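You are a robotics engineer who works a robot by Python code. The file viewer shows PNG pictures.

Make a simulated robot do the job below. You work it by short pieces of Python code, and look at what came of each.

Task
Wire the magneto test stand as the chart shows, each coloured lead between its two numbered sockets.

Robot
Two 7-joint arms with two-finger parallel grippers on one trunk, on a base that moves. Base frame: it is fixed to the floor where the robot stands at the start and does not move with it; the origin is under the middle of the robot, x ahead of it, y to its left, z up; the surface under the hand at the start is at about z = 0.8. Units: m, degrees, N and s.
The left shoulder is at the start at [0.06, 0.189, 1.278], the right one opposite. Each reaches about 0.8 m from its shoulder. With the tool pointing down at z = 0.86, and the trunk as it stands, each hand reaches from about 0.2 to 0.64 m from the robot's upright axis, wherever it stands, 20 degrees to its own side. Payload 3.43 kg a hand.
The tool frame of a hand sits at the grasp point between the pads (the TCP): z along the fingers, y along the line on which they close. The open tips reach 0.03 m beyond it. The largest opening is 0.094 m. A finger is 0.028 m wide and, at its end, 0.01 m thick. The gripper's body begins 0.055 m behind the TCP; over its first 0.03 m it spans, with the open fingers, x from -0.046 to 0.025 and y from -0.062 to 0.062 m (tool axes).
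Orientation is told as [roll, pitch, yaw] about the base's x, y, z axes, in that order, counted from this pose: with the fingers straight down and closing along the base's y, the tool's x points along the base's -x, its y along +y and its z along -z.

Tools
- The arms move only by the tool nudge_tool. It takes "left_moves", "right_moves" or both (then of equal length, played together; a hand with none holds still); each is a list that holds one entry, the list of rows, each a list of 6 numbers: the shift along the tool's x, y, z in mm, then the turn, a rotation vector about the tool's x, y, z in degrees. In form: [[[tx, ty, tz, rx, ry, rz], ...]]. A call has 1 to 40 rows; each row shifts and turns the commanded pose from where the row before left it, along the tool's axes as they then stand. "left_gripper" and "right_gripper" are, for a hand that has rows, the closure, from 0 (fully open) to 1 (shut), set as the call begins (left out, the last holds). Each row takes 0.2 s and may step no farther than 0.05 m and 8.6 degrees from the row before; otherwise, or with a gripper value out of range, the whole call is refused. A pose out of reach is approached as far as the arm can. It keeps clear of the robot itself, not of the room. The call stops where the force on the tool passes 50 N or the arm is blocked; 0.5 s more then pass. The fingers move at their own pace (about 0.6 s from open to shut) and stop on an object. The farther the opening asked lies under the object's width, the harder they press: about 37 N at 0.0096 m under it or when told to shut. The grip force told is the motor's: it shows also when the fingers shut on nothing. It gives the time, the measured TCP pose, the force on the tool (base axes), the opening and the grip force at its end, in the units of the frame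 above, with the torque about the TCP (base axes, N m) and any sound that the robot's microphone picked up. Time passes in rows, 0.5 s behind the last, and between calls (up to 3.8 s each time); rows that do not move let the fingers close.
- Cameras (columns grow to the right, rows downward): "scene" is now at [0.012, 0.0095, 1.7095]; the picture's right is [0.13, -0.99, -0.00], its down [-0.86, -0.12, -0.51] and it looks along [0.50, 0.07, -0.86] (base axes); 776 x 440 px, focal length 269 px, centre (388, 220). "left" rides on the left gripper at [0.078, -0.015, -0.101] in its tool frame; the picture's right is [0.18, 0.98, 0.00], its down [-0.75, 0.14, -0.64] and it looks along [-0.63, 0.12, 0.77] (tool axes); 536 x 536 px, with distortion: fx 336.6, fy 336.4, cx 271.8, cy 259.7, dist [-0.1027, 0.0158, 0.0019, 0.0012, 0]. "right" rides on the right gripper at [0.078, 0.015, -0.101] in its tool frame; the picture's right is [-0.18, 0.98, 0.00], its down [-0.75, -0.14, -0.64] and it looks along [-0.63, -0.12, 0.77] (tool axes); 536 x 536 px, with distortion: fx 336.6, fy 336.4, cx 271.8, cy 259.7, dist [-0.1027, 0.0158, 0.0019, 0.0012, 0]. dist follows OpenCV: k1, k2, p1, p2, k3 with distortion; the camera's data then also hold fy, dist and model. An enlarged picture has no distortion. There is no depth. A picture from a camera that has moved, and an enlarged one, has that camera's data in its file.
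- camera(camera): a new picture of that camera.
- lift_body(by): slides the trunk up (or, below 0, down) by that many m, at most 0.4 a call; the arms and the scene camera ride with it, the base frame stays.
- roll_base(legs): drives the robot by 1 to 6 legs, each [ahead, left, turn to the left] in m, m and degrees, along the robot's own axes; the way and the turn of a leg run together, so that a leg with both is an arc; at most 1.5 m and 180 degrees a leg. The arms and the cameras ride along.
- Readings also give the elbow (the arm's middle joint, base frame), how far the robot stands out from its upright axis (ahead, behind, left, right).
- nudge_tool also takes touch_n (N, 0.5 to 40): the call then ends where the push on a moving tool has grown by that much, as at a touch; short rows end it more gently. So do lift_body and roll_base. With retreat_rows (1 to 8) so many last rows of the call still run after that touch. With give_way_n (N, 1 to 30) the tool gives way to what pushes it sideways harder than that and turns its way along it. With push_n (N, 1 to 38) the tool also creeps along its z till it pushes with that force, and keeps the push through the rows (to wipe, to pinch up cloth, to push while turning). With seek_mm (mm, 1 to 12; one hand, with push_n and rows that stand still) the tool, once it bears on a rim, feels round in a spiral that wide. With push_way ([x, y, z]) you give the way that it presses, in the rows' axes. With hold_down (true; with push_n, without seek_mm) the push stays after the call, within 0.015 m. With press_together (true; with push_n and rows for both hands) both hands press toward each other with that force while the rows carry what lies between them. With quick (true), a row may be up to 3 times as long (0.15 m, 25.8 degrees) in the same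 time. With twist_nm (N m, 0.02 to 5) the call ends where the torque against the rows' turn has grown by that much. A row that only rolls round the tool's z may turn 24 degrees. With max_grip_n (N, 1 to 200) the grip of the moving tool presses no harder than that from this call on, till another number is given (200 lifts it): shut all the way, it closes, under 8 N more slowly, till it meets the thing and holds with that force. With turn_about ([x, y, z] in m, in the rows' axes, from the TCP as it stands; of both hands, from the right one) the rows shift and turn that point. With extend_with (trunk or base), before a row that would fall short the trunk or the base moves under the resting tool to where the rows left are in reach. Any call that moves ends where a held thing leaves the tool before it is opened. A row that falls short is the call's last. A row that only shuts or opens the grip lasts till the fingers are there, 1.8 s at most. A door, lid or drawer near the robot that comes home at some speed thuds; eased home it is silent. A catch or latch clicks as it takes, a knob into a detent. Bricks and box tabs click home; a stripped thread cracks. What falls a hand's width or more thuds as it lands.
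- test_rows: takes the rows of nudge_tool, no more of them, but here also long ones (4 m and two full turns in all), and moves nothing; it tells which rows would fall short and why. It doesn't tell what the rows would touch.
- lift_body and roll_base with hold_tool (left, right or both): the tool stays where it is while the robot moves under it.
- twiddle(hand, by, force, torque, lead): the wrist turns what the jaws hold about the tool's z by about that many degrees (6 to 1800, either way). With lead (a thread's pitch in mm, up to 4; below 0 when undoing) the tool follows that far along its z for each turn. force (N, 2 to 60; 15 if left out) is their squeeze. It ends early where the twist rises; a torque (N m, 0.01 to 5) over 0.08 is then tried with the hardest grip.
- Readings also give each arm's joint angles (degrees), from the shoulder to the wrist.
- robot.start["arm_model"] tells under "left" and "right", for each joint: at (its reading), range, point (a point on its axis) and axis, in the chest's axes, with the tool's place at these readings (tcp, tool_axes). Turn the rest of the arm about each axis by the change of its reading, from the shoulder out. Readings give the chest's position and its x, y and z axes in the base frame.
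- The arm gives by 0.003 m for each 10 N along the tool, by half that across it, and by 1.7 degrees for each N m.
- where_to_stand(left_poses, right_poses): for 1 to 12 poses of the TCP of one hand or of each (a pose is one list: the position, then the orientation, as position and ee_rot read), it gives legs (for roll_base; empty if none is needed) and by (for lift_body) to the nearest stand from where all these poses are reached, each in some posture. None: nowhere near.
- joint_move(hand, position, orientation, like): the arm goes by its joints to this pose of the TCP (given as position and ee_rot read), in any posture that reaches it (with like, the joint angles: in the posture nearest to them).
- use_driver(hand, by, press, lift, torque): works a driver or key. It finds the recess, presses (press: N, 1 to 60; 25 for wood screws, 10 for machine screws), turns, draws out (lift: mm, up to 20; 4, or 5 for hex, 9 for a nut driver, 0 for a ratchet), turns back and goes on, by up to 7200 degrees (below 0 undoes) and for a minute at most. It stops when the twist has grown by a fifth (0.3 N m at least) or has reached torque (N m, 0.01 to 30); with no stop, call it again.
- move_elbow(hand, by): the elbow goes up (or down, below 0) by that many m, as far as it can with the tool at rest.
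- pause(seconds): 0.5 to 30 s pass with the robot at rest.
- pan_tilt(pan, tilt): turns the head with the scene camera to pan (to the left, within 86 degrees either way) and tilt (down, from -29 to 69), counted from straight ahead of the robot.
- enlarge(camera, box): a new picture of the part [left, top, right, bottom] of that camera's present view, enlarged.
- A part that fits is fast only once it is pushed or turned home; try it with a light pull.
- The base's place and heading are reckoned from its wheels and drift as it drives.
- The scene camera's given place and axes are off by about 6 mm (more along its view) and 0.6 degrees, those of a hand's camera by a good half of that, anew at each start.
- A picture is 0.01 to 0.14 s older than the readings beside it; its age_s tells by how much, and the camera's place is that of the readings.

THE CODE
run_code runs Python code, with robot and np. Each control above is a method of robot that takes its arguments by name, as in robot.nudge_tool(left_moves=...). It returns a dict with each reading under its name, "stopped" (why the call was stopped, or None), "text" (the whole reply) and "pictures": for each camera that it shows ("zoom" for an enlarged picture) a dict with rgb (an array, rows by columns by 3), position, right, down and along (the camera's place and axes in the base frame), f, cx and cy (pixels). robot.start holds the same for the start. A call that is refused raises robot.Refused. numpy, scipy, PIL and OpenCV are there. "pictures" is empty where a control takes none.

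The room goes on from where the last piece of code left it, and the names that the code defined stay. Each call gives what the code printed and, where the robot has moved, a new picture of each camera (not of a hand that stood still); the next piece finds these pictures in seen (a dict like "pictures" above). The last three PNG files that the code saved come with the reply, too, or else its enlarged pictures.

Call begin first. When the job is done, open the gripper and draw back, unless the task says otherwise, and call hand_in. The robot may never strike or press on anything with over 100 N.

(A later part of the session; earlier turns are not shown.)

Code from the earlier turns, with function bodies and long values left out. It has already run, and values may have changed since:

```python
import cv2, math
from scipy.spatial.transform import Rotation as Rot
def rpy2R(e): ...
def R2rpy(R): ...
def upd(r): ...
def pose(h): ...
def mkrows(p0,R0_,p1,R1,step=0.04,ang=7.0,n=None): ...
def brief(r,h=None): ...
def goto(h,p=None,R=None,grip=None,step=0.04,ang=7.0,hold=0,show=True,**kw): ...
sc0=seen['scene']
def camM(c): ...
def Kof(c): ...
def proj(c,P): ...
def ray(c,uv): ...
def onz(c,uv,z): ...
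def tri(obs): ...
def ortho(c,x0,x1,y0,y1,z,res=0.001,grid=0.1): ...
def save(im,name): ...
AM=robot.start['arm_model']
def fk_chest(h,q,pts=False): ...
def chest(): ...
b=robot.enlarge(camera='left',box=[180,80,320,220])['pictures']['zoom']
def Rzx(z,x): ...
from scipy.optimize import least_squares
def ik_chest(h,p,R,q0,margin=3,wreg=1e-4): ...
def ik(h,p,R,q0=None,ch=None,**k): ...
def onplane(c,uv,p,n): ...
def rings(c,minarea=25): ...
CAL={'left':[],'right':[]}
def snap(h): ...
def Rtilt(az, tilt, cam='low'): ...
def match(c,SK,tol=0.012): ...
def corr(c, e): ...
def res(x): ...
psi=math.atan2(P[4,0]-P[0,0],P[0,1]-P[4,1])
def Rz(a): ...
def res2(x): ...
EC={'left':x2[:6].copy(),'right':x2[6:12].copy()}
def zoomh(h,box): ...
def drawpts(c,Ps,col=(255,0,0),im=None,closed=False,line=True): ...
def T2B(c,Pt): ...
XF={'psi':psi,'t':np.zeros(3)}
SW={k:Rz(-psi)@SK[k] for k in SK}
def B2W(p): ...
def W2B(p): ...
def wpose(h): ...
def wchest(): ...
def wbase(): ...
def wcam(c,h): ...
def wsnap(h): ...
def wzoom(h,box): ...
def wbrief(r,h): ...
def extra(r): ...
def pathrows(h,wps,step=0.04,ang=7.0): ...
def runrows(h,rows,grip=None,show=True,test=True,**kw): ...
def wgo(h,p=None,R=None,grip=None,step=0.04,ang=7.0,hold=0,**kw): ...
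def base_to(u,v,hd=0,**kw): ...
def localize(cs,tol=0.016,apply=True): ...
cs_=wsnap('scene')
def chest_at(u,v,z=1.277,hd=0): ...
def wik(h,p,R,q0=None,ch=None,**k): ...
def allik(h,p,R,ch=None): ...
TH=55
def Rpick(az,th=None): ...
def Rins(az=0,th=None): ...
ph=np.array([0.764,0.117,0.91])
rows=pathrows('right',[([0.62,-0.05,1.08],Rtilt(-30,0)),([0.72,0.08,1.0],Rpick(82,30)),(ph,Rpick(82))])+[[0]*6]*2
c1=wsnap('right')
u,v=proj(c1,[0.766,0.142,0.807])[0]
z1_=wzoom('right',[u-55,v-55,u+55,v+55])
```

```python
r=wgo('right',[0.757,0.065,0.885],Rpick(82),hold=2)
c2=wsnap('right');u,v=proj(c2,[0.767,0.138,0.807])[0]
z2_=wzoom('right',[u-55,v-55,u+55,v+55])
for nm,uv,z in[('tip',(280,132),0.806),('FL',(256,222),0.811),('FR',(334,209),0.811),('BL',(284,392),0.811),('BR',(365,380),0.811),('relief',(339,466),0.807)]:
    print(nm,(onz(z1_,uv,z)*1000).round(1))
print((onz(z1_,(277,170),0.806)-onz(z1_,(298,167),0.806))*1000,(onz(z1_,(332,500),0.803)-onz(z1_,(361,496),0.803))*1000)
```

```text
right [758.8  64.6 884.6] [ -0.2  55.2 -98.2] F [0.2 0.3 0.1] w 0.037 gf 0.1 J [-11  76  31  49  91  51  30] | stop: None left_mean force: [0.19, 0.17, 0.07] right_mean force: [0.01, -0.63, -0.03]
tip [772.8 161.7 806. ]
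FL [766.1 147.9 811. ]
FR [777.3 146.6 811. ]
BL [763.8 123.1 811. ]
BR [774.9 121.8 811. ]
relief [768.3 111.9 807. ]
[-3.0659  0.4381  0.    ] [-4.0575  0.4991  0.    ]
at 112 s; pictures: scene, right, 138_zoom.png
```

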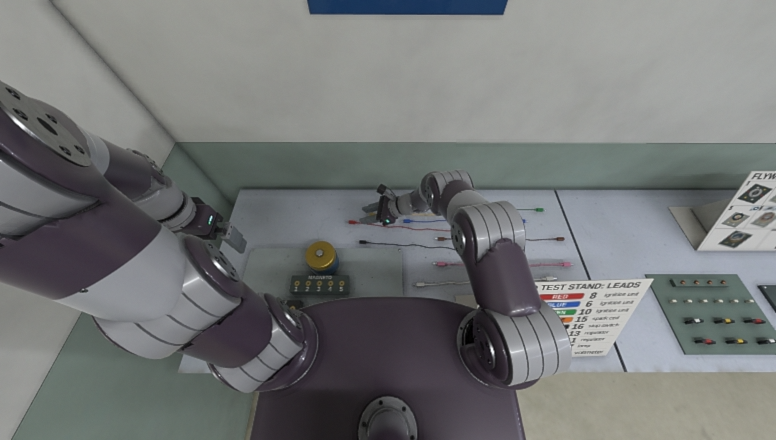

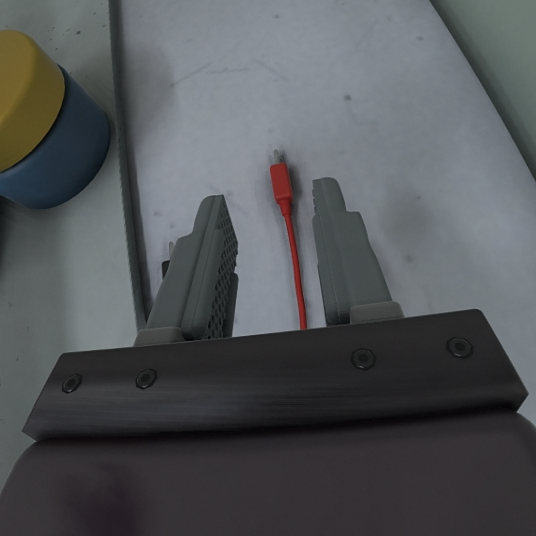

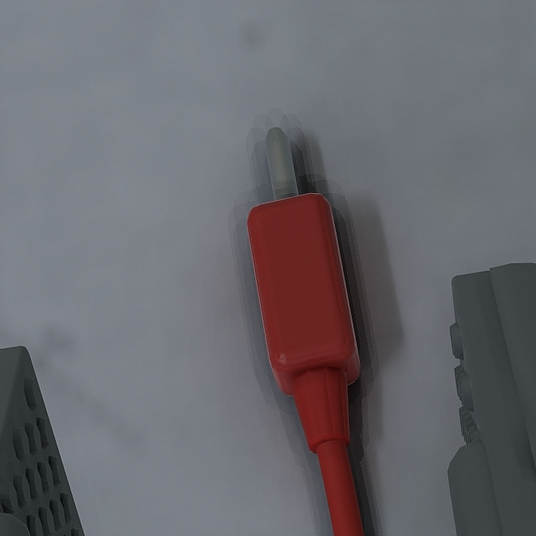

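```python
print(tri([(z1_,(280,132)),(z2_,(276,127))]),tri([(z1_,(339,466)),(z2_,(331,443))]),tri([(z1_,(256,222)),(z2_,(248,208))]))
from scipy.ndimage import map_coordinates,gaussian_filter
from scipy.spatial import ConvexHull
from scipy.optimize import minimize
PL,PW,PIN=0.025,0.0114,0.014
def boxpts(L,W,r=0.0016):
    d=np.array([[i,j,k] for i in(-1,0,1) for j in(-1,0,1) for k in(-1,0,1) if (i,j,k)!=(0,0,0)],float);d/=np.linalg.norm(d,axis=1)[:,None]
    cs=np.array([[i*(L/2-r),j*(W/2-r),k*(W/2-r)] for i in(-1,1) for j in(-1,1) for k in(-1,1)])
    return (cs[:,None]+r*d[None]).reshape(-1,3)
def contour(c,Pw,n=80):
    uv=proj(c,Pw);H=uv[ConvexHull(uv).vertices];H=np.vstack([H,H[:1]])
    d=np.r_[0,np.cumsum(np.linalg.norm(np.diff(H,axis=0),axis=1))];t=np.linspace(0,d[-1],n,endpoint=False)
    Q=np.stack([np.interp(t,d,H[:,0]),np.interp(t,d,H[:,1])],1);T=np.roll(Q,-1,0)-np.roll(Q,1,0);T/=np.linalg.norm(T,axis=1)[:,None]
    return Q,np.stack([T[:,1],-T[:,0]],1)
def samp(im,Q): return np.stack([map_coordinates(im[...,k],[Q[:,1],Q[:,0]],order=1,mode='nearest') for k in range(3)],1)
BP=boxpts(PL,PW)
def plugdraw(c,pc,Rp,im=None):
    Q,_=contour(c,BP@Rp.T+pc)
    if im is None: im=np.ascontiguousarray(c['rgb'].copy())
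    for q in Q: cv2.circle(im,(int(round(q[0])),int(round(q[1]))),1,(0,255,255),-1)
    drawpts(c,[pc+Rp[:,0]*PL/2,pc+Rp[:,0]*(PL/2+PIN)],(0,255,0),im)
    drawpts(c,[pc-Rp[:,0]*PL/2,pc-Rp[:,0]*(PL/2+0.010)],(255,0,255),im)
    return im
def fitplug(c,p0,az0,zc,rng=0.008,arng=20,size=False):
    ppm=c['f']/np.linalg.norm(np.r_[p0[:2],zc]-c['position'])*0.001
    def score(x,im,d):
        B=boxpts(x[3],x[4]) if size else BP
        Q,N=contour(c,B@Rz(math.radians(x[2])).T+[x[0],x[1],zc])
        return -np.mean(np.minimum(np.linalg.norm(samp(im,Q+N*d)-samp(im,Q-N*d),axis=1),70))
    rgb=c['rgb'].astype(float)
    im=gaussian_filter(rgb,(0.5*ppm,0.5*ppm,0));best=[]
    g=np.arange(-rng,rng+1e-6,0.001)
    for a in np.arange(-arng,arng+1,5):
        Q,N=contour(c,BP@Rz(math.radians(az0+a)).T+[p0[0],p0[1],zc],50);u0=proj(c,[p0[0],p0[1],zc])[0]
        G=np.array([[p0[0]+i,p0[1]+j,zc] for i in g for j in g]);D=proj(c,G)-u0
        QQ=(Q[None]+D[:,None]).reshape(-1,2);NN=np.tile(N,(len(D),1))*0.8*ppm
        sc=np.minimum(np.linalg.norm(samp(im,QQ+NN)-samp(im,QQ-NN),axis=1),50).reshape(len(D),-1).mean(1)
        i=sc.argmax();best.append((sc[i],G[i,0],G[i,1],az0+a))
    x=np.array(max(best)[1:]);im=gaussian_filter(rgb,(0.15*ppm,0.15*ppm,0))
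    if size:x=np.r_[x,PL,PW]
    sc_=np.array([0.001,0.001,3,0.001,0.001])[:len(x)]
    s=minimize(lambda y:score(x+y*sc_,im,0.3*ppm),np.zeros(len(x)),method='Nelder-Mead',options=dict(initial_simplex=np.vstack([np.zeros(len(x)),np.eye(len(x))*0.6]),xatol=0.02,fatol=0.05))
    x=x+s.x*sc_
    return x,-s.fun
ims=[]
for c in(z1_,z2_):
    x_,sc=fitplug(c,[0.768,0.138],82,0.8057,size=True);print(x_,sc)
    ims.append(plugdraw(c,np.r_[x_[:2],0.8057],Rz(math.radians(x_[2]))))
save(np.hstack(ims),'f.png')
```

```text
(array([0.7733, 0.1632, 0.8017]), [0.0005467882581688594, 0.0005467882581687068]) (array([0.7687, 0.1125, 0.8025]), [0.0005208822929541085, 0.0005208822929538195]) (array([0.7664, 0.1497, 0.8049]), [0.00045983027176950154, 0.0004598302717692997])
[ 0.7705  0.1351 84.722   0.0249  0.0118] 56.36456876814246
[ 0.7712  0.1336 84.688   0.0247  0.0117] 48.490419886632836
at 112 s; pictures: f.png
```

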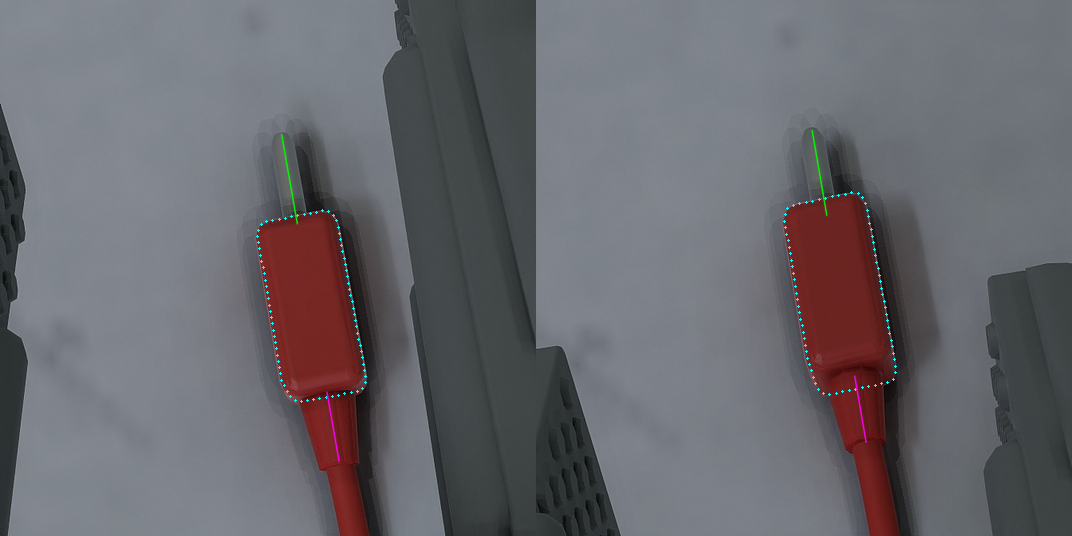

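```python
PW=0.012;BP=boxpts(PL,PW);ZT=0.800;SS=0.0195
KC=np.array([-0.014,0,0.028])
def grasp_pose(pc,az,hz,th=None,s=None):
    a=np.array([math.cos(math.radians(az)),math.sin(math.radians(az)),0]);R=Rpick(az,th)
    K=np.r_[pc[:2],hz]+a*(PL/2-(SS if s is None else s));return K-R@KC,R
def look_plug(h,p0,az0,zc,half=0.034,**k):
    c=wsnap(h);P=np.r_[p0[:2],zc];u,v=proj(c,P)[0];s=max(45,half*c['f']/np.linalg.norm(P-c['position']))
    z=wzoom(h,[max(0,u-s),max(0,v-s),min(536,u+s),min(536,v+s)])
    x_,sc=fitplug(z,p0,az0,zc,**k);print('plug',(x_[:2]*1000).round(1),round(x_[2],1),'score',round(sc,1))
    return np.r_[x_[:2],zc],x_[2],plugdraw(z,np.r_[x_[:2],zc],Rz(math.radians(x_[2])))
p,R=grasp_pose([0.7707,0.135],84.7,0.825)
r=wgo('right',p,R,grip=0.75,hold=2,step=0.02)
pc,az,im1=look_plug('right',[0.7707,0.135],84.7,0.806,rng=0.004,arng=5)
p,R=grasp_pose(pc,az,0.810)
r=wgo('right',p,R,hold=2,step=0.01)
p,R=grasp_pose(pc,az,0.794)
r=wgo('right',p,R,step=0.001,touch_n=2.5)
p,R=wpose('right');print('corner',p+R@KC)
save(im1,'f.png')
```

```text
right [767.2 114.  850.7] [ -0.1  54.9 -95.3] F [-0.5 -0.8  0.6] w 0.0232 gf 0.0 J [-17  92  20  37  87  50  40] | stop: None left_mean force: [-0.01, -0.33, -0.07] right_mean force: [0.71, 0.64, -0.18]
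plug [771.3 133.6] 86.0 score 40.6
right [769.3 111.1 837. ] [  0.5  54.9 -93.7] F [0.6 0.  0.5] w 0.0232 gf 0.0 J [-16  97  16  33  84  50  42] | stop: None left_mean force: [-0.27, 0.1, 0.23] right_mean force: [0.2, -0.11, 0.25]
right [770.5 112.2 828.7] [  0.1  54.9 -93.7] F [-1.7  0.4  1.2] w 0.023 gf 0.3 J [-16 102  12  30  82  51  44] | stop: stopped in row 13 (right hand): the force on the tool changed by as much as was asked; the commanded pose now lies on the row's line, as far along as the tool got stopped in row 13 (right hand): the force on the tool changed by as much as was asked; the commanded pose now lies on the row's line, as far along as the tool got
corner [0.7715 0.1271 0.8011]
at 117 s; pictures: scene, right, f.png
```

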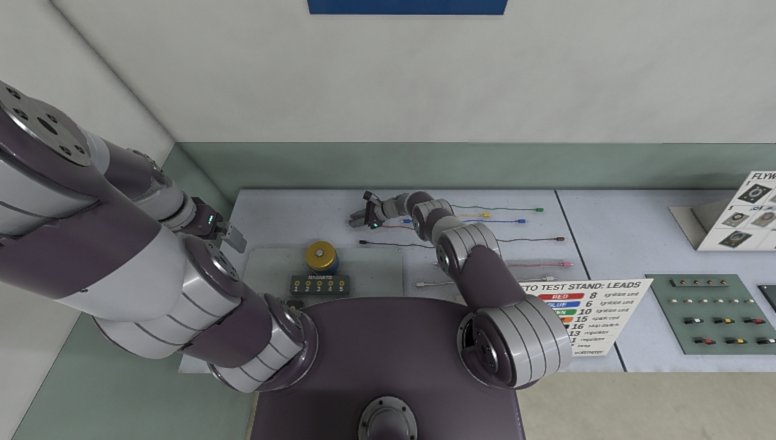

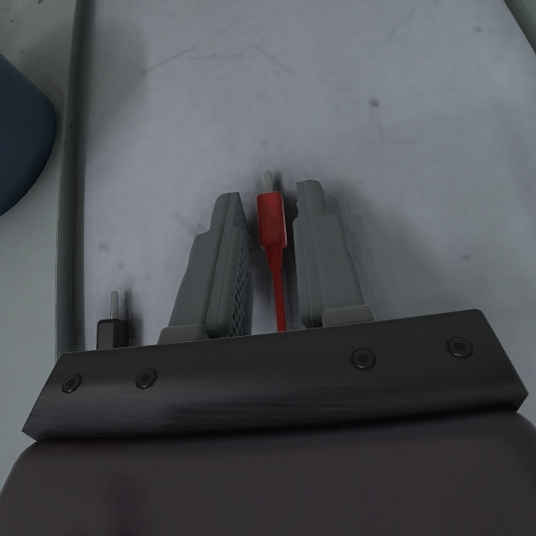

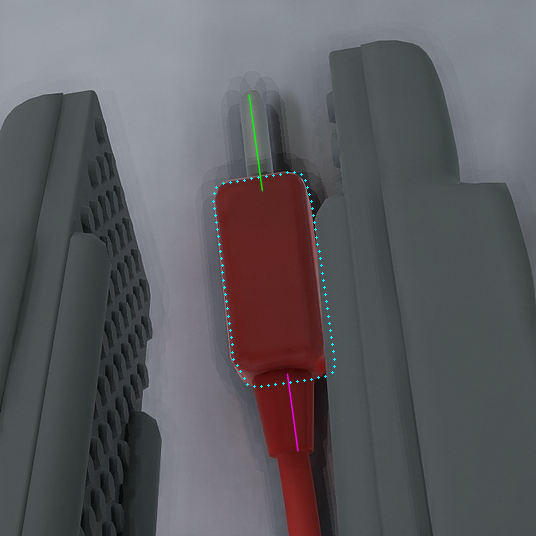

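```python
def extra(r):
    keys=tuple(k+':' for k in robot.start.keys())+('left_mean','right_mean')
    return [l for l in r['text'].split('\n') if not l.startswith(keys) and 'allow a turn' not in l and l!=r['stopped']]
def shift(h,d,n=1,hold=0,**kw):
    R=wpose(h)[1];row=[float(a) for a in R.T@np.array(d,float)*1000/n]+[0,0,0]
    return runrows(h,[row]*n+[[0]*6]*hold,**kw)
r=shift('right',[0,0,0.001],hold=2)
pc,az,im1=look_plug('right',pc,az,0.806,rng=0.002,arng=5)
p,R=wpose('right');print('plug in tool',R.T@(pc-p)*1000)
r=shift('right',[0,0,0],hold=3,grip=1.0)
pc2,az2,im2=look_plug('right',pc,az,0.806,rng=0.002,arng=5)
p,R=wpose('right');print('plug in tool',R.T@(pc2-p)*1000)
r=shift('right',[0,0,0.04],n=4,hold=2)
z=wzoom('right',[225,150,325,250])
save(np.hstack([im1,im2,z['rgb']]),'f.png')
```

```text
right [771.6 111.9 829.1] [  0.2  55.  -93.5] F [ 0.1 -0.9 -0.1] w 0.0233 gf 0.0 J [-16 102  12  30  82  51  44] | stop: None
plug [770.7 134.2] 84.8 score 49.5
plug in tool [-6.2071 -2.4367 31.4006]
right [771.6 111.7 829.1] [  0.1  55.  -93.6] F [-0.5  0.7  0.5] w 0.0108 gf 36.9 J [-16 102  12  30  82  51  44] | stop: None
plug [772.3 133.9] 92.8 score 21.1
plug in tool [-6.18   -0.7606 31.4464]
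right [771.9 111.9 869.6] [  0.1  55.  -93.6] F [ 0.9  0.1 -0.9] w 0.0108 gf 36.7 J [-16  88  20  39  85  51  40] | stop: None
at 121 s; pictures: scene, right, f.png
```

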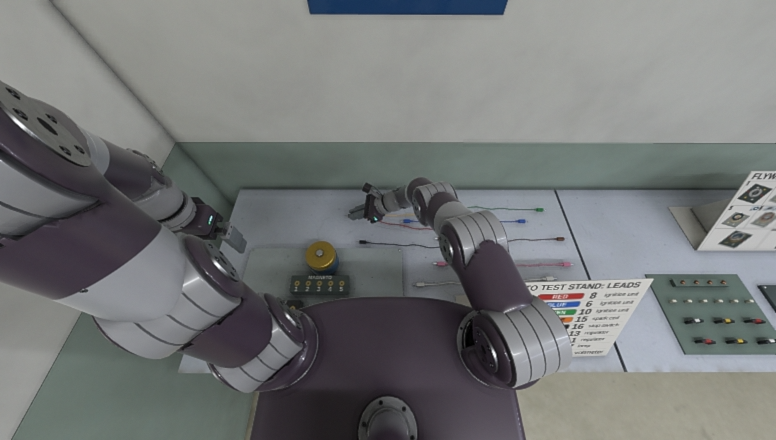

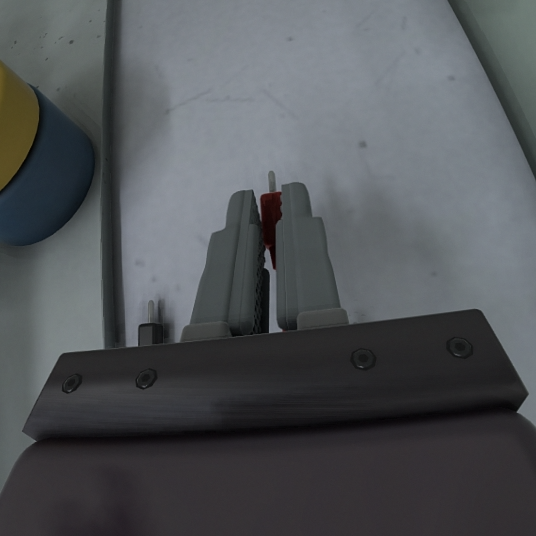

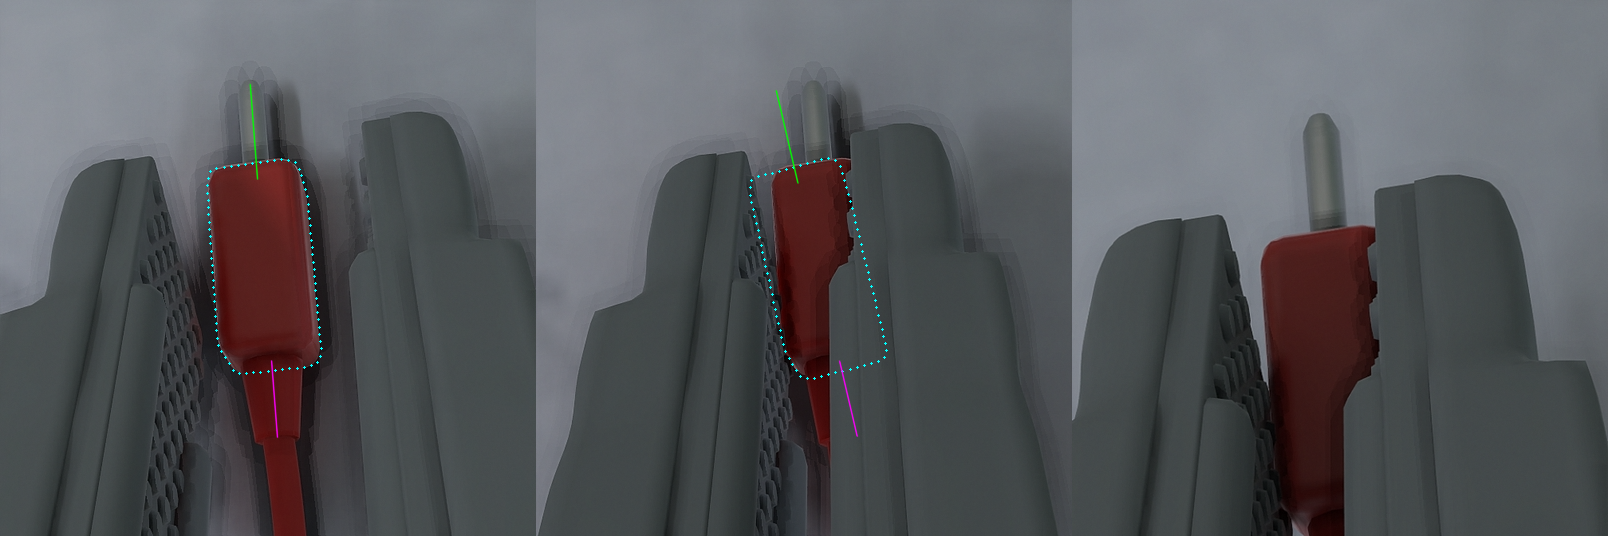

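```python
def oldW(c):
    c=dict(c);Q=Rz(-psi);c['position']=Q@c['position']
    for k in('right','down','along'):c[k]=Q@np.array(c[k])
    return c
sc=wsnap('scene')
print('wall corner',tri([(oldW(sc0),(114,137)),(sc,(175,143)),(cs_,(197,124))][:2]))
print('left wainscot',onz(sc,(100,255),1.0),onz(sc,(175,143),1.0))
AT=np.array([math.cos(math.radians(TH)),0,math.sin(math.radians(TH))])
HOLD={'right':np.array([-0.0062,0,0.0314])+AT*(PL/2+PIN)}
print(proj(z,T2B(z,HOLD['right'])))
rows=pathrows('right',[([0.75,0.11,0.93],Rpick(86,40)),([0.70,0.11,1.0],Rpick(86,0)),([0.68,0.11,1.02],Rtilt(-45,15)),([0.66,0.11,1.02],Rins(0))],step=0.03,ang=6)
r=runrows('right',rows+[[0]*6]*2)
```

```text
wall corner (array([0.9159, 0.7029, 1.067 ]), [0.0005997077060948185, 0.0005997077060951255])
left wainscot [0.548  0.8136 1.    ] [0.9843 0.7753 1.    ]
[[225.404  104.3006]]
right [ 659.1  108.7 1019.1] [  0.3 -34.7  -0.4] F [0.8 0.2 0.4] w 0.0108 gf 36.4 J [-51  35  35  90 -96  26 143] | stop: None
at 127 s; pictures: scene, right
```

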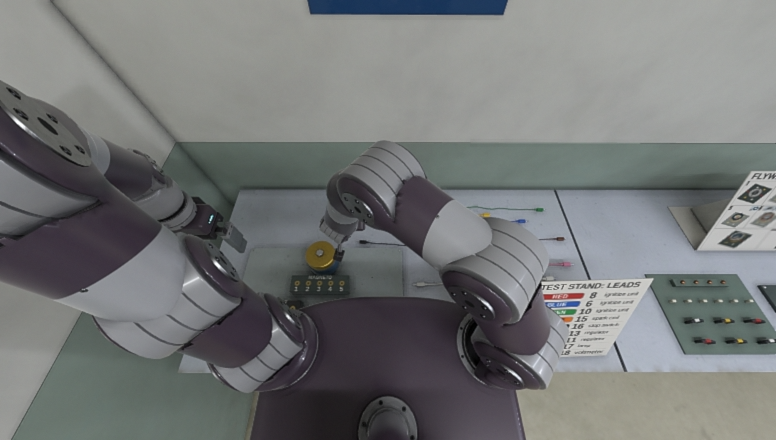

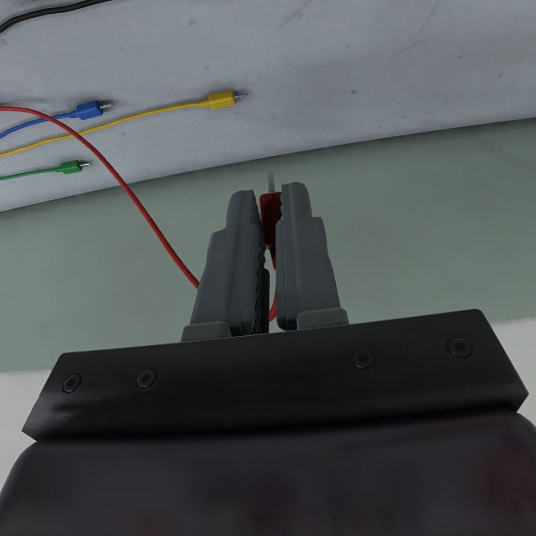

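```python
zr=wzoom('right',[225,150,325,250])
print(proj(zr,T2B(zr,[[0.014,0,0.028],[0.014,-0.0054,0.028],[0.014,0.0054,0.028]])))
r=wgo('left',[0.66,0.33,1.06],Rtilt(-90,25),hold=2) if 'every row' in robot.test_rows(left_moves=[pathrows('left',[([0.66,0.33,1.06],Rtilt(-90,25))])])['text'] else print(robot.test_rows(left_moves=[pathrows('left',[([0.66,0.33,1.06],Rtilt(-90,25))])])['text'])
print(allik('left',[0.66,0.30,1.06],Rtilt(-90,25)))
```

```text
[[207.0269 212.9604]
 [141.4841 223.6566]
 [273.1655 202.167 ]]
left [ 659.9  330.7 1060.5] [  0.2 -25.2 -90.4] F [ 0.6 -0.9 -0.1] w 0.094 gf 0.1 J [  32   51   -7  107   29   47 -146] | stop: None
[array([  28.6593,   35.4465,   20.9878,   93.9433, -149.4422,  -46.5334,   36.6338]), array([  28.6504,   35.0358,   21.7579,   93.4761,   30.5083,   46.6183, -143.2849])]
at 130 s; pictures: scene, left, 165_zoom.png
```

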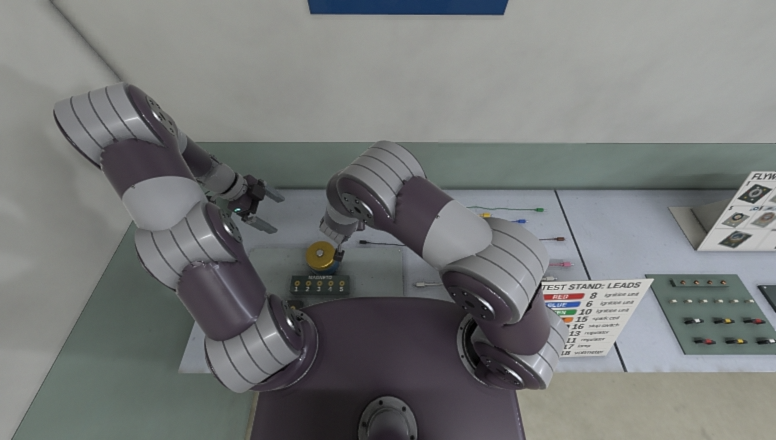

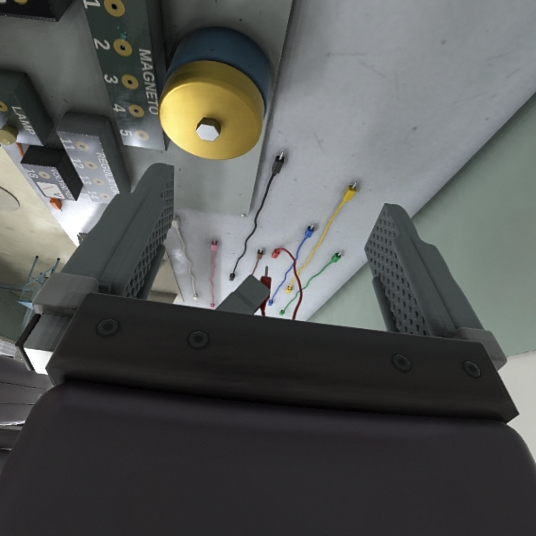

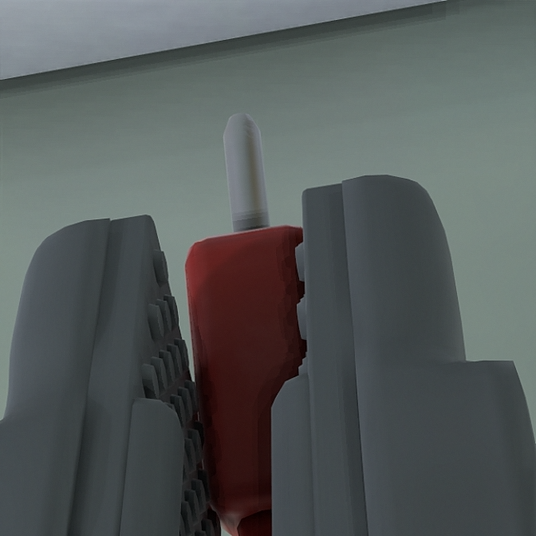

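```python
for c in (z1_,z2_,z,zr,c1):
    p,R=c['tool'];print((R.T@(c['position']-p)*1000).round(2),(R.T@c['along']).round(4),(R.T@c['right']).round(4))
r=wgo('left',[0.66,0.27,1.08],Rtilt(-90,30),hold=2)
cl=wsnap('left');p,R=wpose('right');tip=p+R@HOLD['right'];u,v=proj(cl,tip)[0];print(u,v)
zl=wzoom('left',[u-45,v-30,u+45,v+60])
im=drawpts(zl,[tip,tip-R@AT*0.039],(0,255,0))
im=drawpts(zl,[p+R@np.array(q) for q in[[0.014,0.014,0],[0.014,0.014,0.028],[-0.014,0.014,0.028],[-0.014,0.014,0]]],(255,255,0),im)
save(im,'f.png')
```

```text
[  78.48   16.3  -100.58] [-0.6306 -0.1178  0.7671] [-0.1795  0.9838  0.0035]
[ 77.86  15.55 -99.51] [-0.6311 -0.117   0.7668] [-0.178   0.984   0.0037]
[  78.45   15.47 -100.97] [-0.632  -0.1169  0.7661] [-0.1785  0.9839  0.0029]
[  80.55   16.5  -100.76] [-0.6303 -0.1196  0.7671] [-0.1801  0.9836  0.0053]
[  78.48   16.3  -100.58] [-0.6306 -0.1178  0.7671] [-0.1795  0.9838  0.0035]
left [ 660.1  267.9 1079.4] [  0.1 -29.6 -89.7] F [ 0.6  0.9 -0.1] w 0.094 gf 0.0 J [  27   46   -5  113   37   47 -147] | stop: None
278.7760093128073 207.83667686295692
at 132 s; pictures: scene, left, f.png
```

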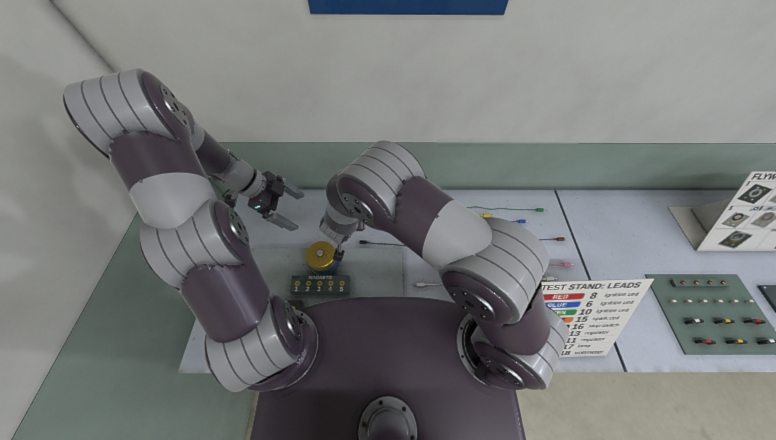

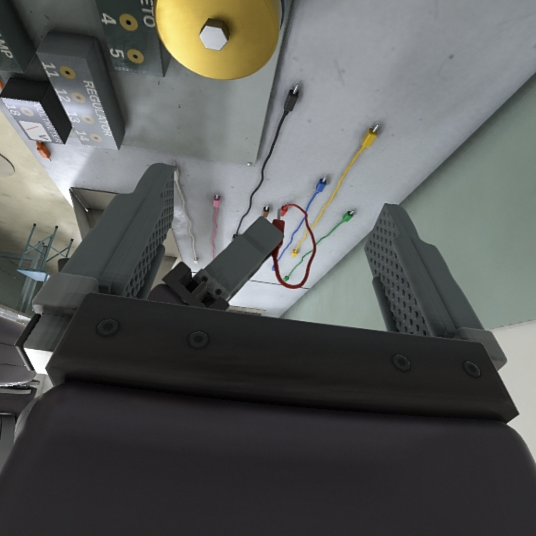

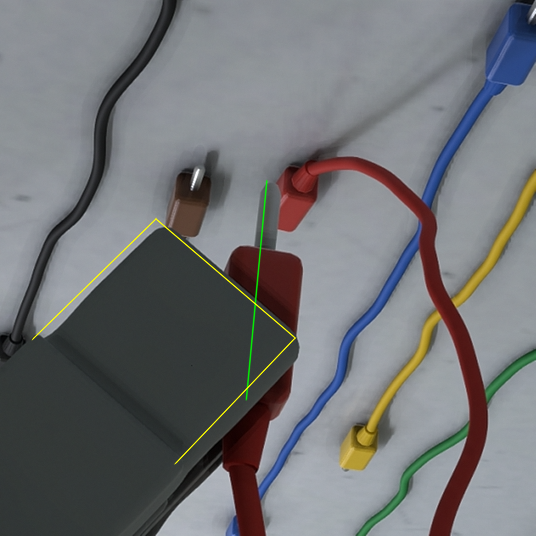

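```python
CIT={}
for h in('left','right'):
    ps=[];Rs=[]
    for c in CAL[h]:
        c2=corr(c,EC[h]);p,R=c['tool'];ps.append(R.T@(c2['position']-p));Rs.append(R.T@camM(c2).T)
    CIT[h]=(np.mean(ps,0),Rot.from_matrix(Rs).mean().as_matrix());print(h,CIT[h][0]*1000,np.std(ps,0)*1000)
def wcam(c,h):
    c=corr(c,EC[h]) if h in EC else dict(c)
    Q=Rz(-XF['psi']);c['position']=B2W(c['position'])
    for k in('right','down','along'):c[k]=Q@np.array(c[k])
    if h in('left','right'):
        R=camM(c).T@CIT[h][1].T;c['tool']=(c['position']-R@CIT[h][0],R)
    c['hand']=h;return c
zr=wzoom('right',[225,150,325,250])
print(proj(zr,T2B(zr,[[0.014,0,0.028],HOLD['right']])))
r=runrows('left',pathrows('left',[([0.60,0.36,1.15],Rtilt(-45,0)),([0.44,0.38,1.2],Rtilt(0,0))]))
r=base_to(0.08,0.15,0)
```

```text
left [  80.3103  -17.2167 -105.4784] [0.9406 0.637  0.7542]
right [  79.7682   15.0419 -100.2065] [1.1235 1.1057 0.9898]
[[220.3065 202.4206]
 [235.4219 121.3137]]
left [ 439.6  382.4 1199.7] [-0.4  0.1  0.3] F [ 0.3 -0.1  0.7] w 0.094 gf 0.1 J [ 54   4  -8 144   0  40 -55] | stop: None
base [0.086 0.146 0.068] None
at 138 s; pictures: scene, right, left, 175_zoom.png
```

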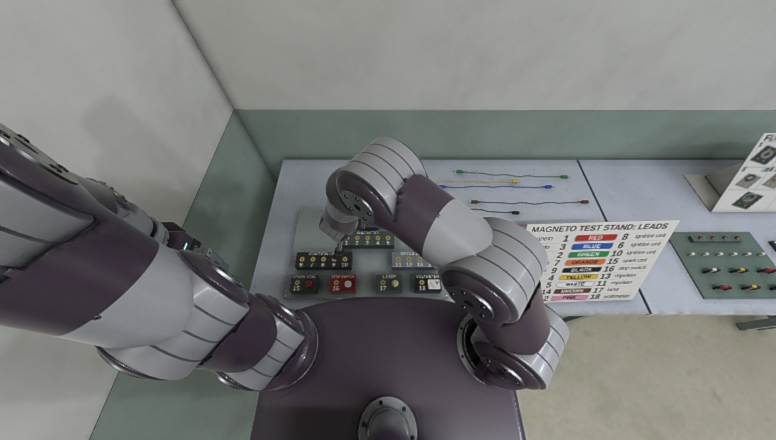

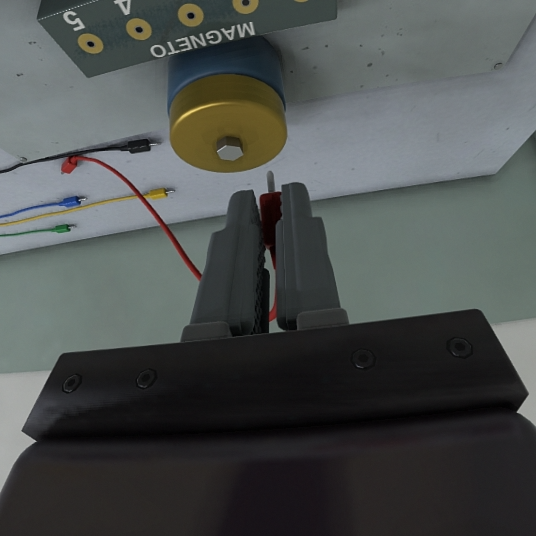

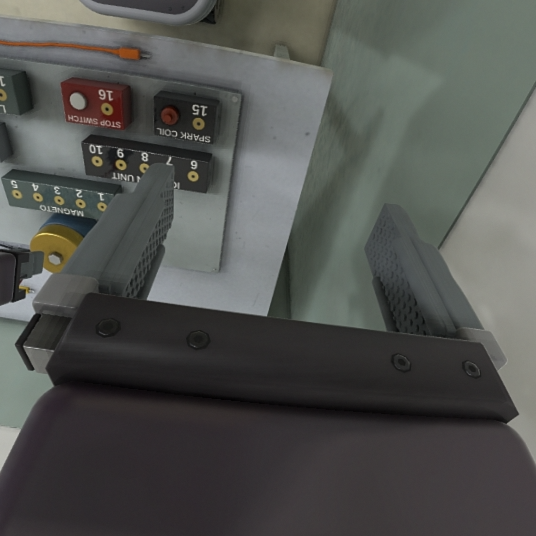

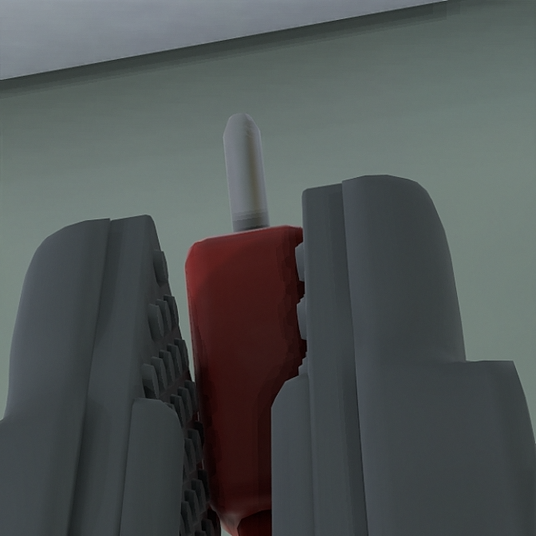

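```python
CIT['right']=(CIT['right'][0]+[0,-0.0006,0],CIT['right'][1])
localize([wsnap('left'),wsnap('right')])
r=runrows('right',pathrows('right',[([0.50,0.24,1.06],Rins(0)),([0.40,0.18,1.06],Rins(10))],step=0.015)+[[0]*6]*3)
z=wzoom('scene',[290,150,530,290])
```

```text
localize n 12 shift [ 5.1 -4.2] rot -0.05 res 1.0
right [ 399.2  177.9 1060.1] [  0.2 -35.1   9.6] F [-0.2 -0.1 -0.1] w 0.0108 gf 37.4 J [ -54   -1   62  108 -121   28  163] | stop: None
at 141 s; pictures: scene, right, 184_zoom.png
```

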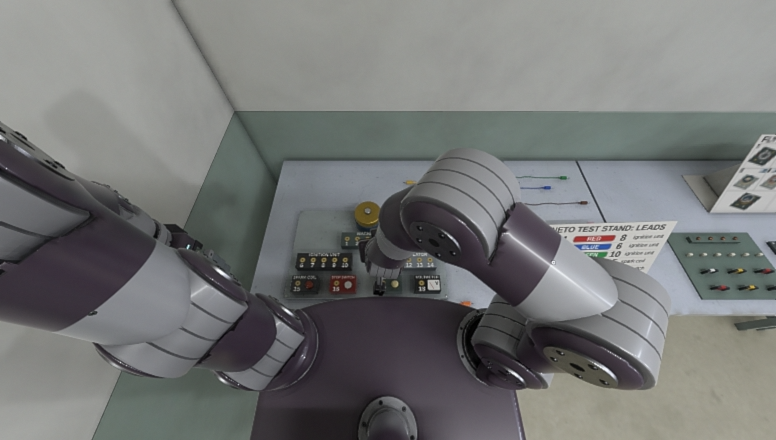

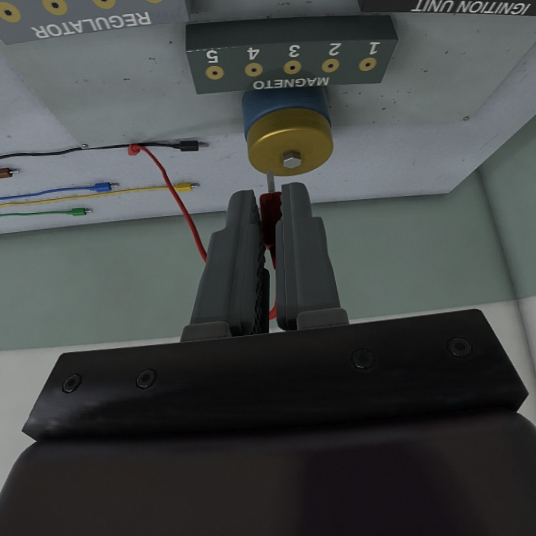

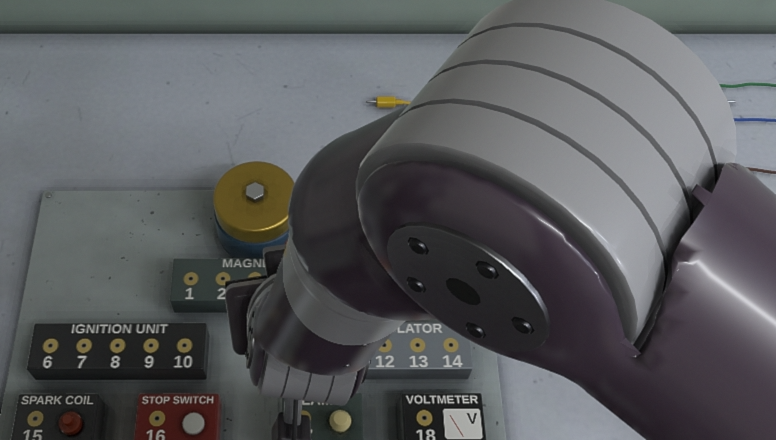

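```python
z=wzoom('right',[90,105,200,215])
z2=wzoom('right',[0,60,280,340])
print(onz(wsnap('right'),(133,150),0.81))
```

```text
[0.6742 0.0174 0.81  ]
at 141 s; pictures: 186_zoom.png, 187_zoom.png
```

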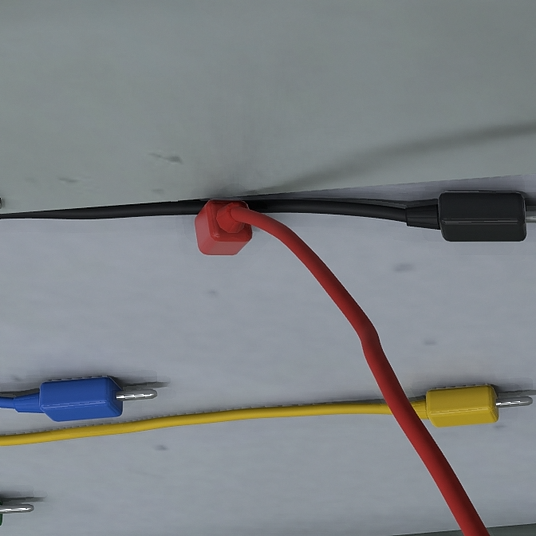

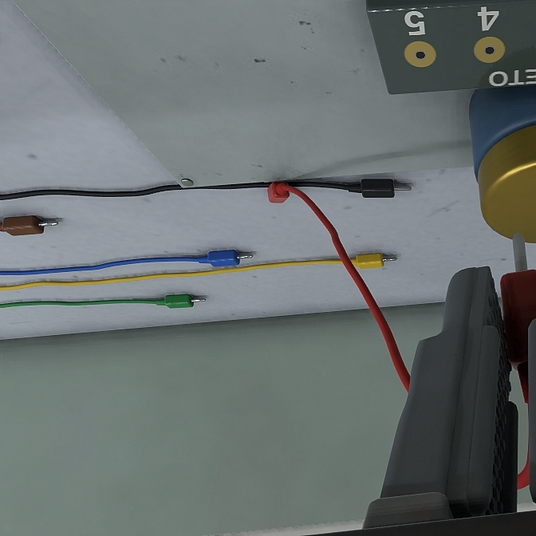

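```python
ca=wsnap('right')
r=runrows('right',pathrows('right',[([0.36,0.17,1.06],Rins(25))],step=0.01,ang=4)+[[0]*6]*3)
cb=wsnap('right')
z2=wzoom('right',[0,60,280,340])
```

```text
Traceback (most recent call last):
  File "code31", line 3, in <module>
    r=runrows('right',pathrows('right',[([0.36,0.17,1.06],Rins(25))],step=0.01,ang=4)+[[0]*6]*3)
  File "code16", line 38, in runrows
    if 'every row' not in tx: raise Exception(tx)
                              ^^^^^^^^^^^^^^^^^^^
Exception: right hand would fall short: row 2, 3, 4 (row 2: the arm would meet the robot's body; short by 0.009 m and 4.0 degrees; the last pose is in reach with the trunk moved by -0.1 m; with extend_with the robot looks for a place from which the rows are in reach)
at 141 s; pictures: scene
```

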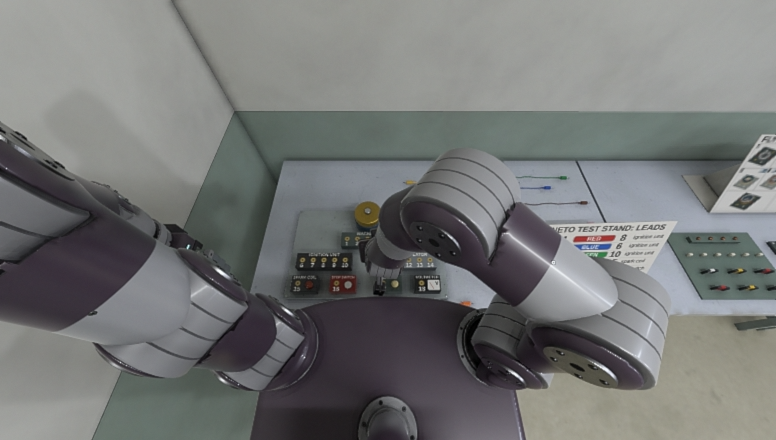

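```python
r=base_to(0.03,0.15,0)
localize([wsnap('left'),wsnap('right')])
cb=wsnap('right')
z2=wzoom('right',[0,60,280,340])
```

```text
base [0.029 0.152 0.222] None
localize n 18 shift [0.4 2.4] rot 0.08 res 1.91
at 143 s; pictures: scene, right, left, 196_zoom.png
```

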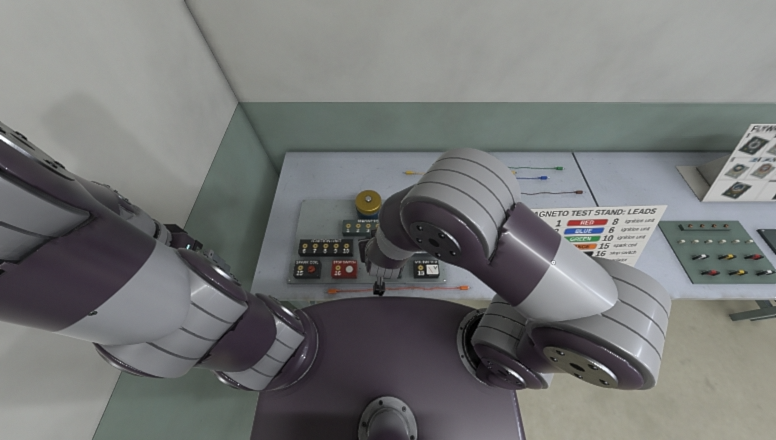

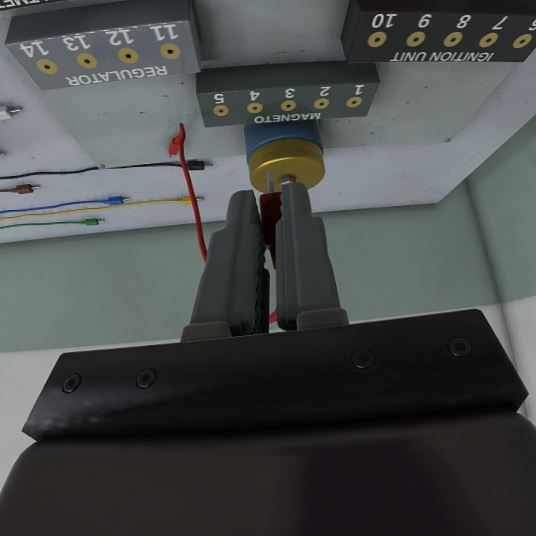

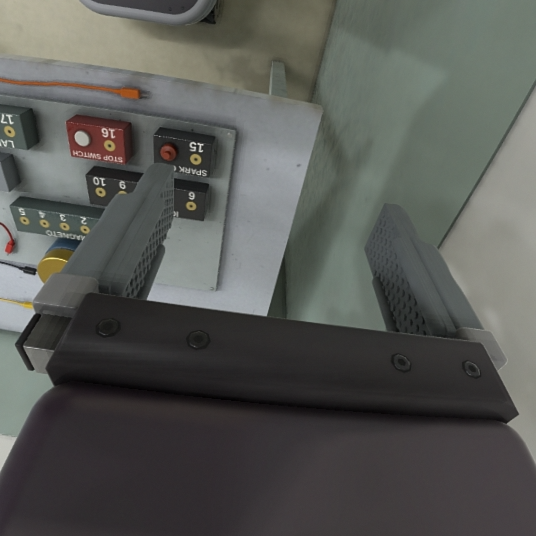

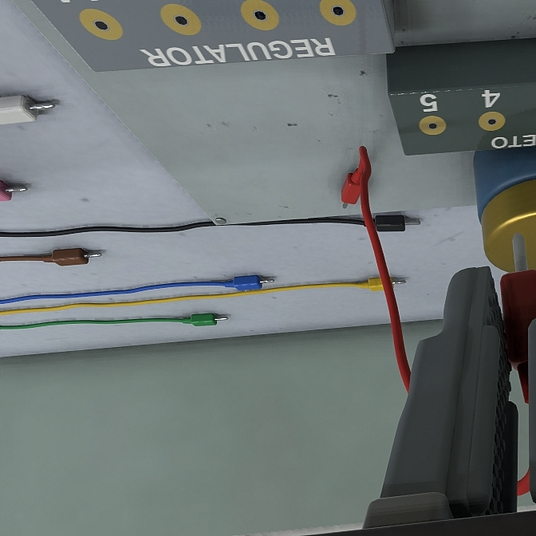

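```python
def tip_pose(h,tip,az=0):
    R=Rins(az);return np.array(tip)-R@HOLD[h],R
rows=pathrows('right',[([0.42,0.30,1.0],Rins(15)),tip_pose('right',SW[1]+[-0.01,0,0.06],10),tip_pose('right',SW[1]+[0,0,0.03],10)],step=0.015,ang=4)+[[0]*6]*3
r=runrows('right',rows)
z=wzoom('right',[190,70,350,230])
```

```text
right [494.7 287.9 922.3] [  0. -35.  10.] F [0.7 0.7 0.3] w 0.0108 gf 37.2 J [ -46   52   43   62 -106   21  139] | stop: None
at 148 s; pictures: scene, right, 200_zoom.png
```

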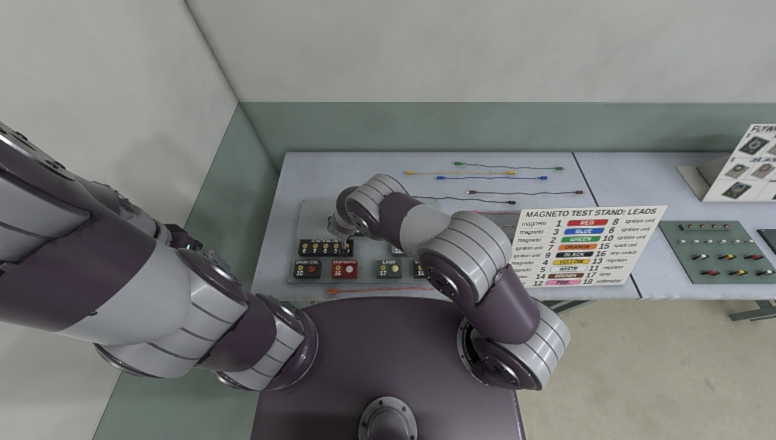

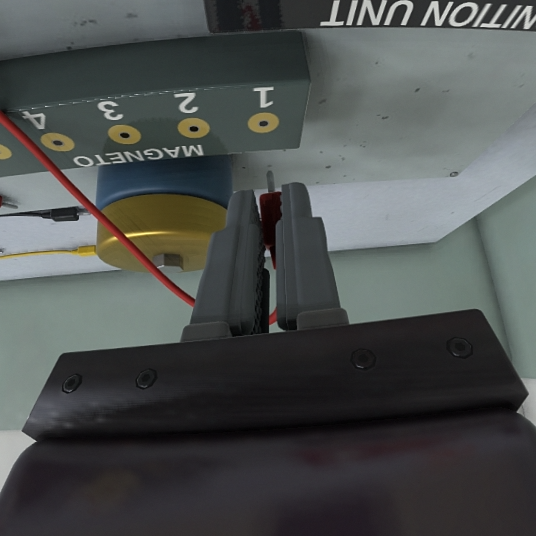

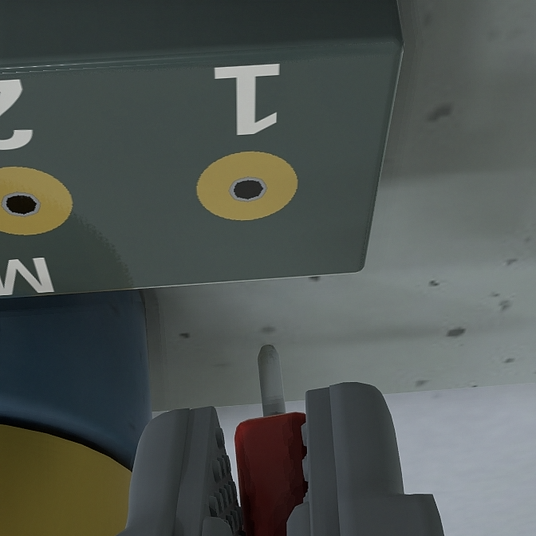

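```python
def goldness(rgb):
    f=gaussian_filter(rgb.astype(float),(0.8,0.8,0));return ((f[...,0]+f[...,1])/2-f[...,2])
def ring_edges(c,P0,Rr=0.008,win=0.0025):
    G=goldness(c['rgb']);ang=np.linspace(0,2*np.pi,72,endpoint=False);rs=np.linspace(Rr-win,Rr+win,61);pts=[]
    for a in ang:
        uv=proj(c,P0+rs[:,None]*np.array([math.cos(a),math.sin(a),0]))
        if uv.min()<1 or uv.max()>534: continue
        g=map_coordinates(G,[uv[:,1],uv[:,0]],order=1);d=g[:-6]-g[6:];i=d.argmax()
        if d[i]<22 or i==0 or i==len(d)-1: continue
        lo,hi=max(0,i-3),min(len(g),i+10);half=(g[lo:hi].max()+g[lo:hi].min())/2
        js=[j for j in range(lo,hi-1) if g[j]>=half>g[j+1]]
        if not js: continue
        j=js[0];t=(g[j]-half)/(g[j]-g[j+1]);pts.append(uv[j]+t*(uv[j+1]-uv[j]))
    return np.array(pts)
def ring_coarse(c,P0,rng=0.010,Rr=0.008):
    G=goldness(c['rgb']);ang=np.linspace(0,2*np.pi,24,endpoint=False);D=np.stack([np.cos(ang),np.sin(ang),0*ang],1);best=(-1e9,None)
    for i in np.arange(-rng,rng+1e-6,0.001):
        for j in np.arange(-rng,rng+1e-6,0.001):
            P=P0+[i,j,0];a=proj(c,P+D*(Rr-0.0015));b=proj(c,P+D*(Rr+0.0015))
            s=np.clip(map_coordinates(G,[a[:,1],a[:,0]],order=1)-map_coordinates(G,[b[:,1],b[:,0]],order=1),-40,40).sum()
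            if s>best[0]:best=(s,P)
    return best[1]
RR=0.008
def fit_ring(c,P0,fixz=None,rng=0.010):
    P=ring_coarse(c,np.array(P0,float),rng)
    for win in(0.0025,0.0015):
        E=ring_edges(c,P,RR,win);D=np.array([ray(c,e) for e in E]);o=c['position']
        def f(x):
            z=x[2] if fixz is None else fixz;r_=RR if fixz is None else x[2]
            Q=o+D*((z-o[2])/D[:,2])[:,None];return (np.linalg.norm(Q[:,:2]-x[:2],axis=1)-r_)*1000
        s=least_squares(f,P if fixz is None else np.r_[P[:2],RR],loss='cauchy',f_scale=0.1,x_scale=0.001)
        P=s.x.copy() if fixz is None else np.r_[s.x[:2],fixz]
    return s.x,len(E),float(np.median(np.abs(s.fun)))
print(fit_ring(z,SW[1],fixz=0.846),fit_ring(z,SW[1]))
zz=oldW(corr(b,EC['left'])) if isinstance(b,dict) else None
if zz: print(fit_ring(zz,SW[17],fixz=0.846))
for k in(2,3):
    u,v=proj(wsnap('right'),SW[k])[0];zz=wzoom('right',[u-45,v-45,u+45,v+45]);print(k,fit_ring(zz,SW[k],fixz=0.846),fit_ring(zz,SW[k]))
print('tip',T2B(z,HOLD['right']),proj(z,T2B(z,HOLD['right'])))
save(np.zeros((8,8,3),np.uint8),'f.png')
```

```text
(array([0.5193, 0.2926, 0.0082]), 59, 0.019388238559557916) (array([0.5155, 0.2924, 0.849 ]), 61, 0.019005787111329997)
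(array([0.3595, 0.1654, 0.0081]), 72, 0.03436179807725023)
2 (array([0.5192, 0.2562, 0.0082]), 72, 0.028447104284960896) (array([0.5152, 0.2569, 0.8492]), 72, 0.03226871466774882)
3 (array([0.5191, 0.2197, 0.0082]), 72, 0.03281888117786461) (array([0.5154, 0.2213, 0.8489]), 72, 0.03161662030263558)
tip [[0.5178 0.2932 0.8765]] [[269.0355 348.9849]]
at 148 s; pictures: f.png
```

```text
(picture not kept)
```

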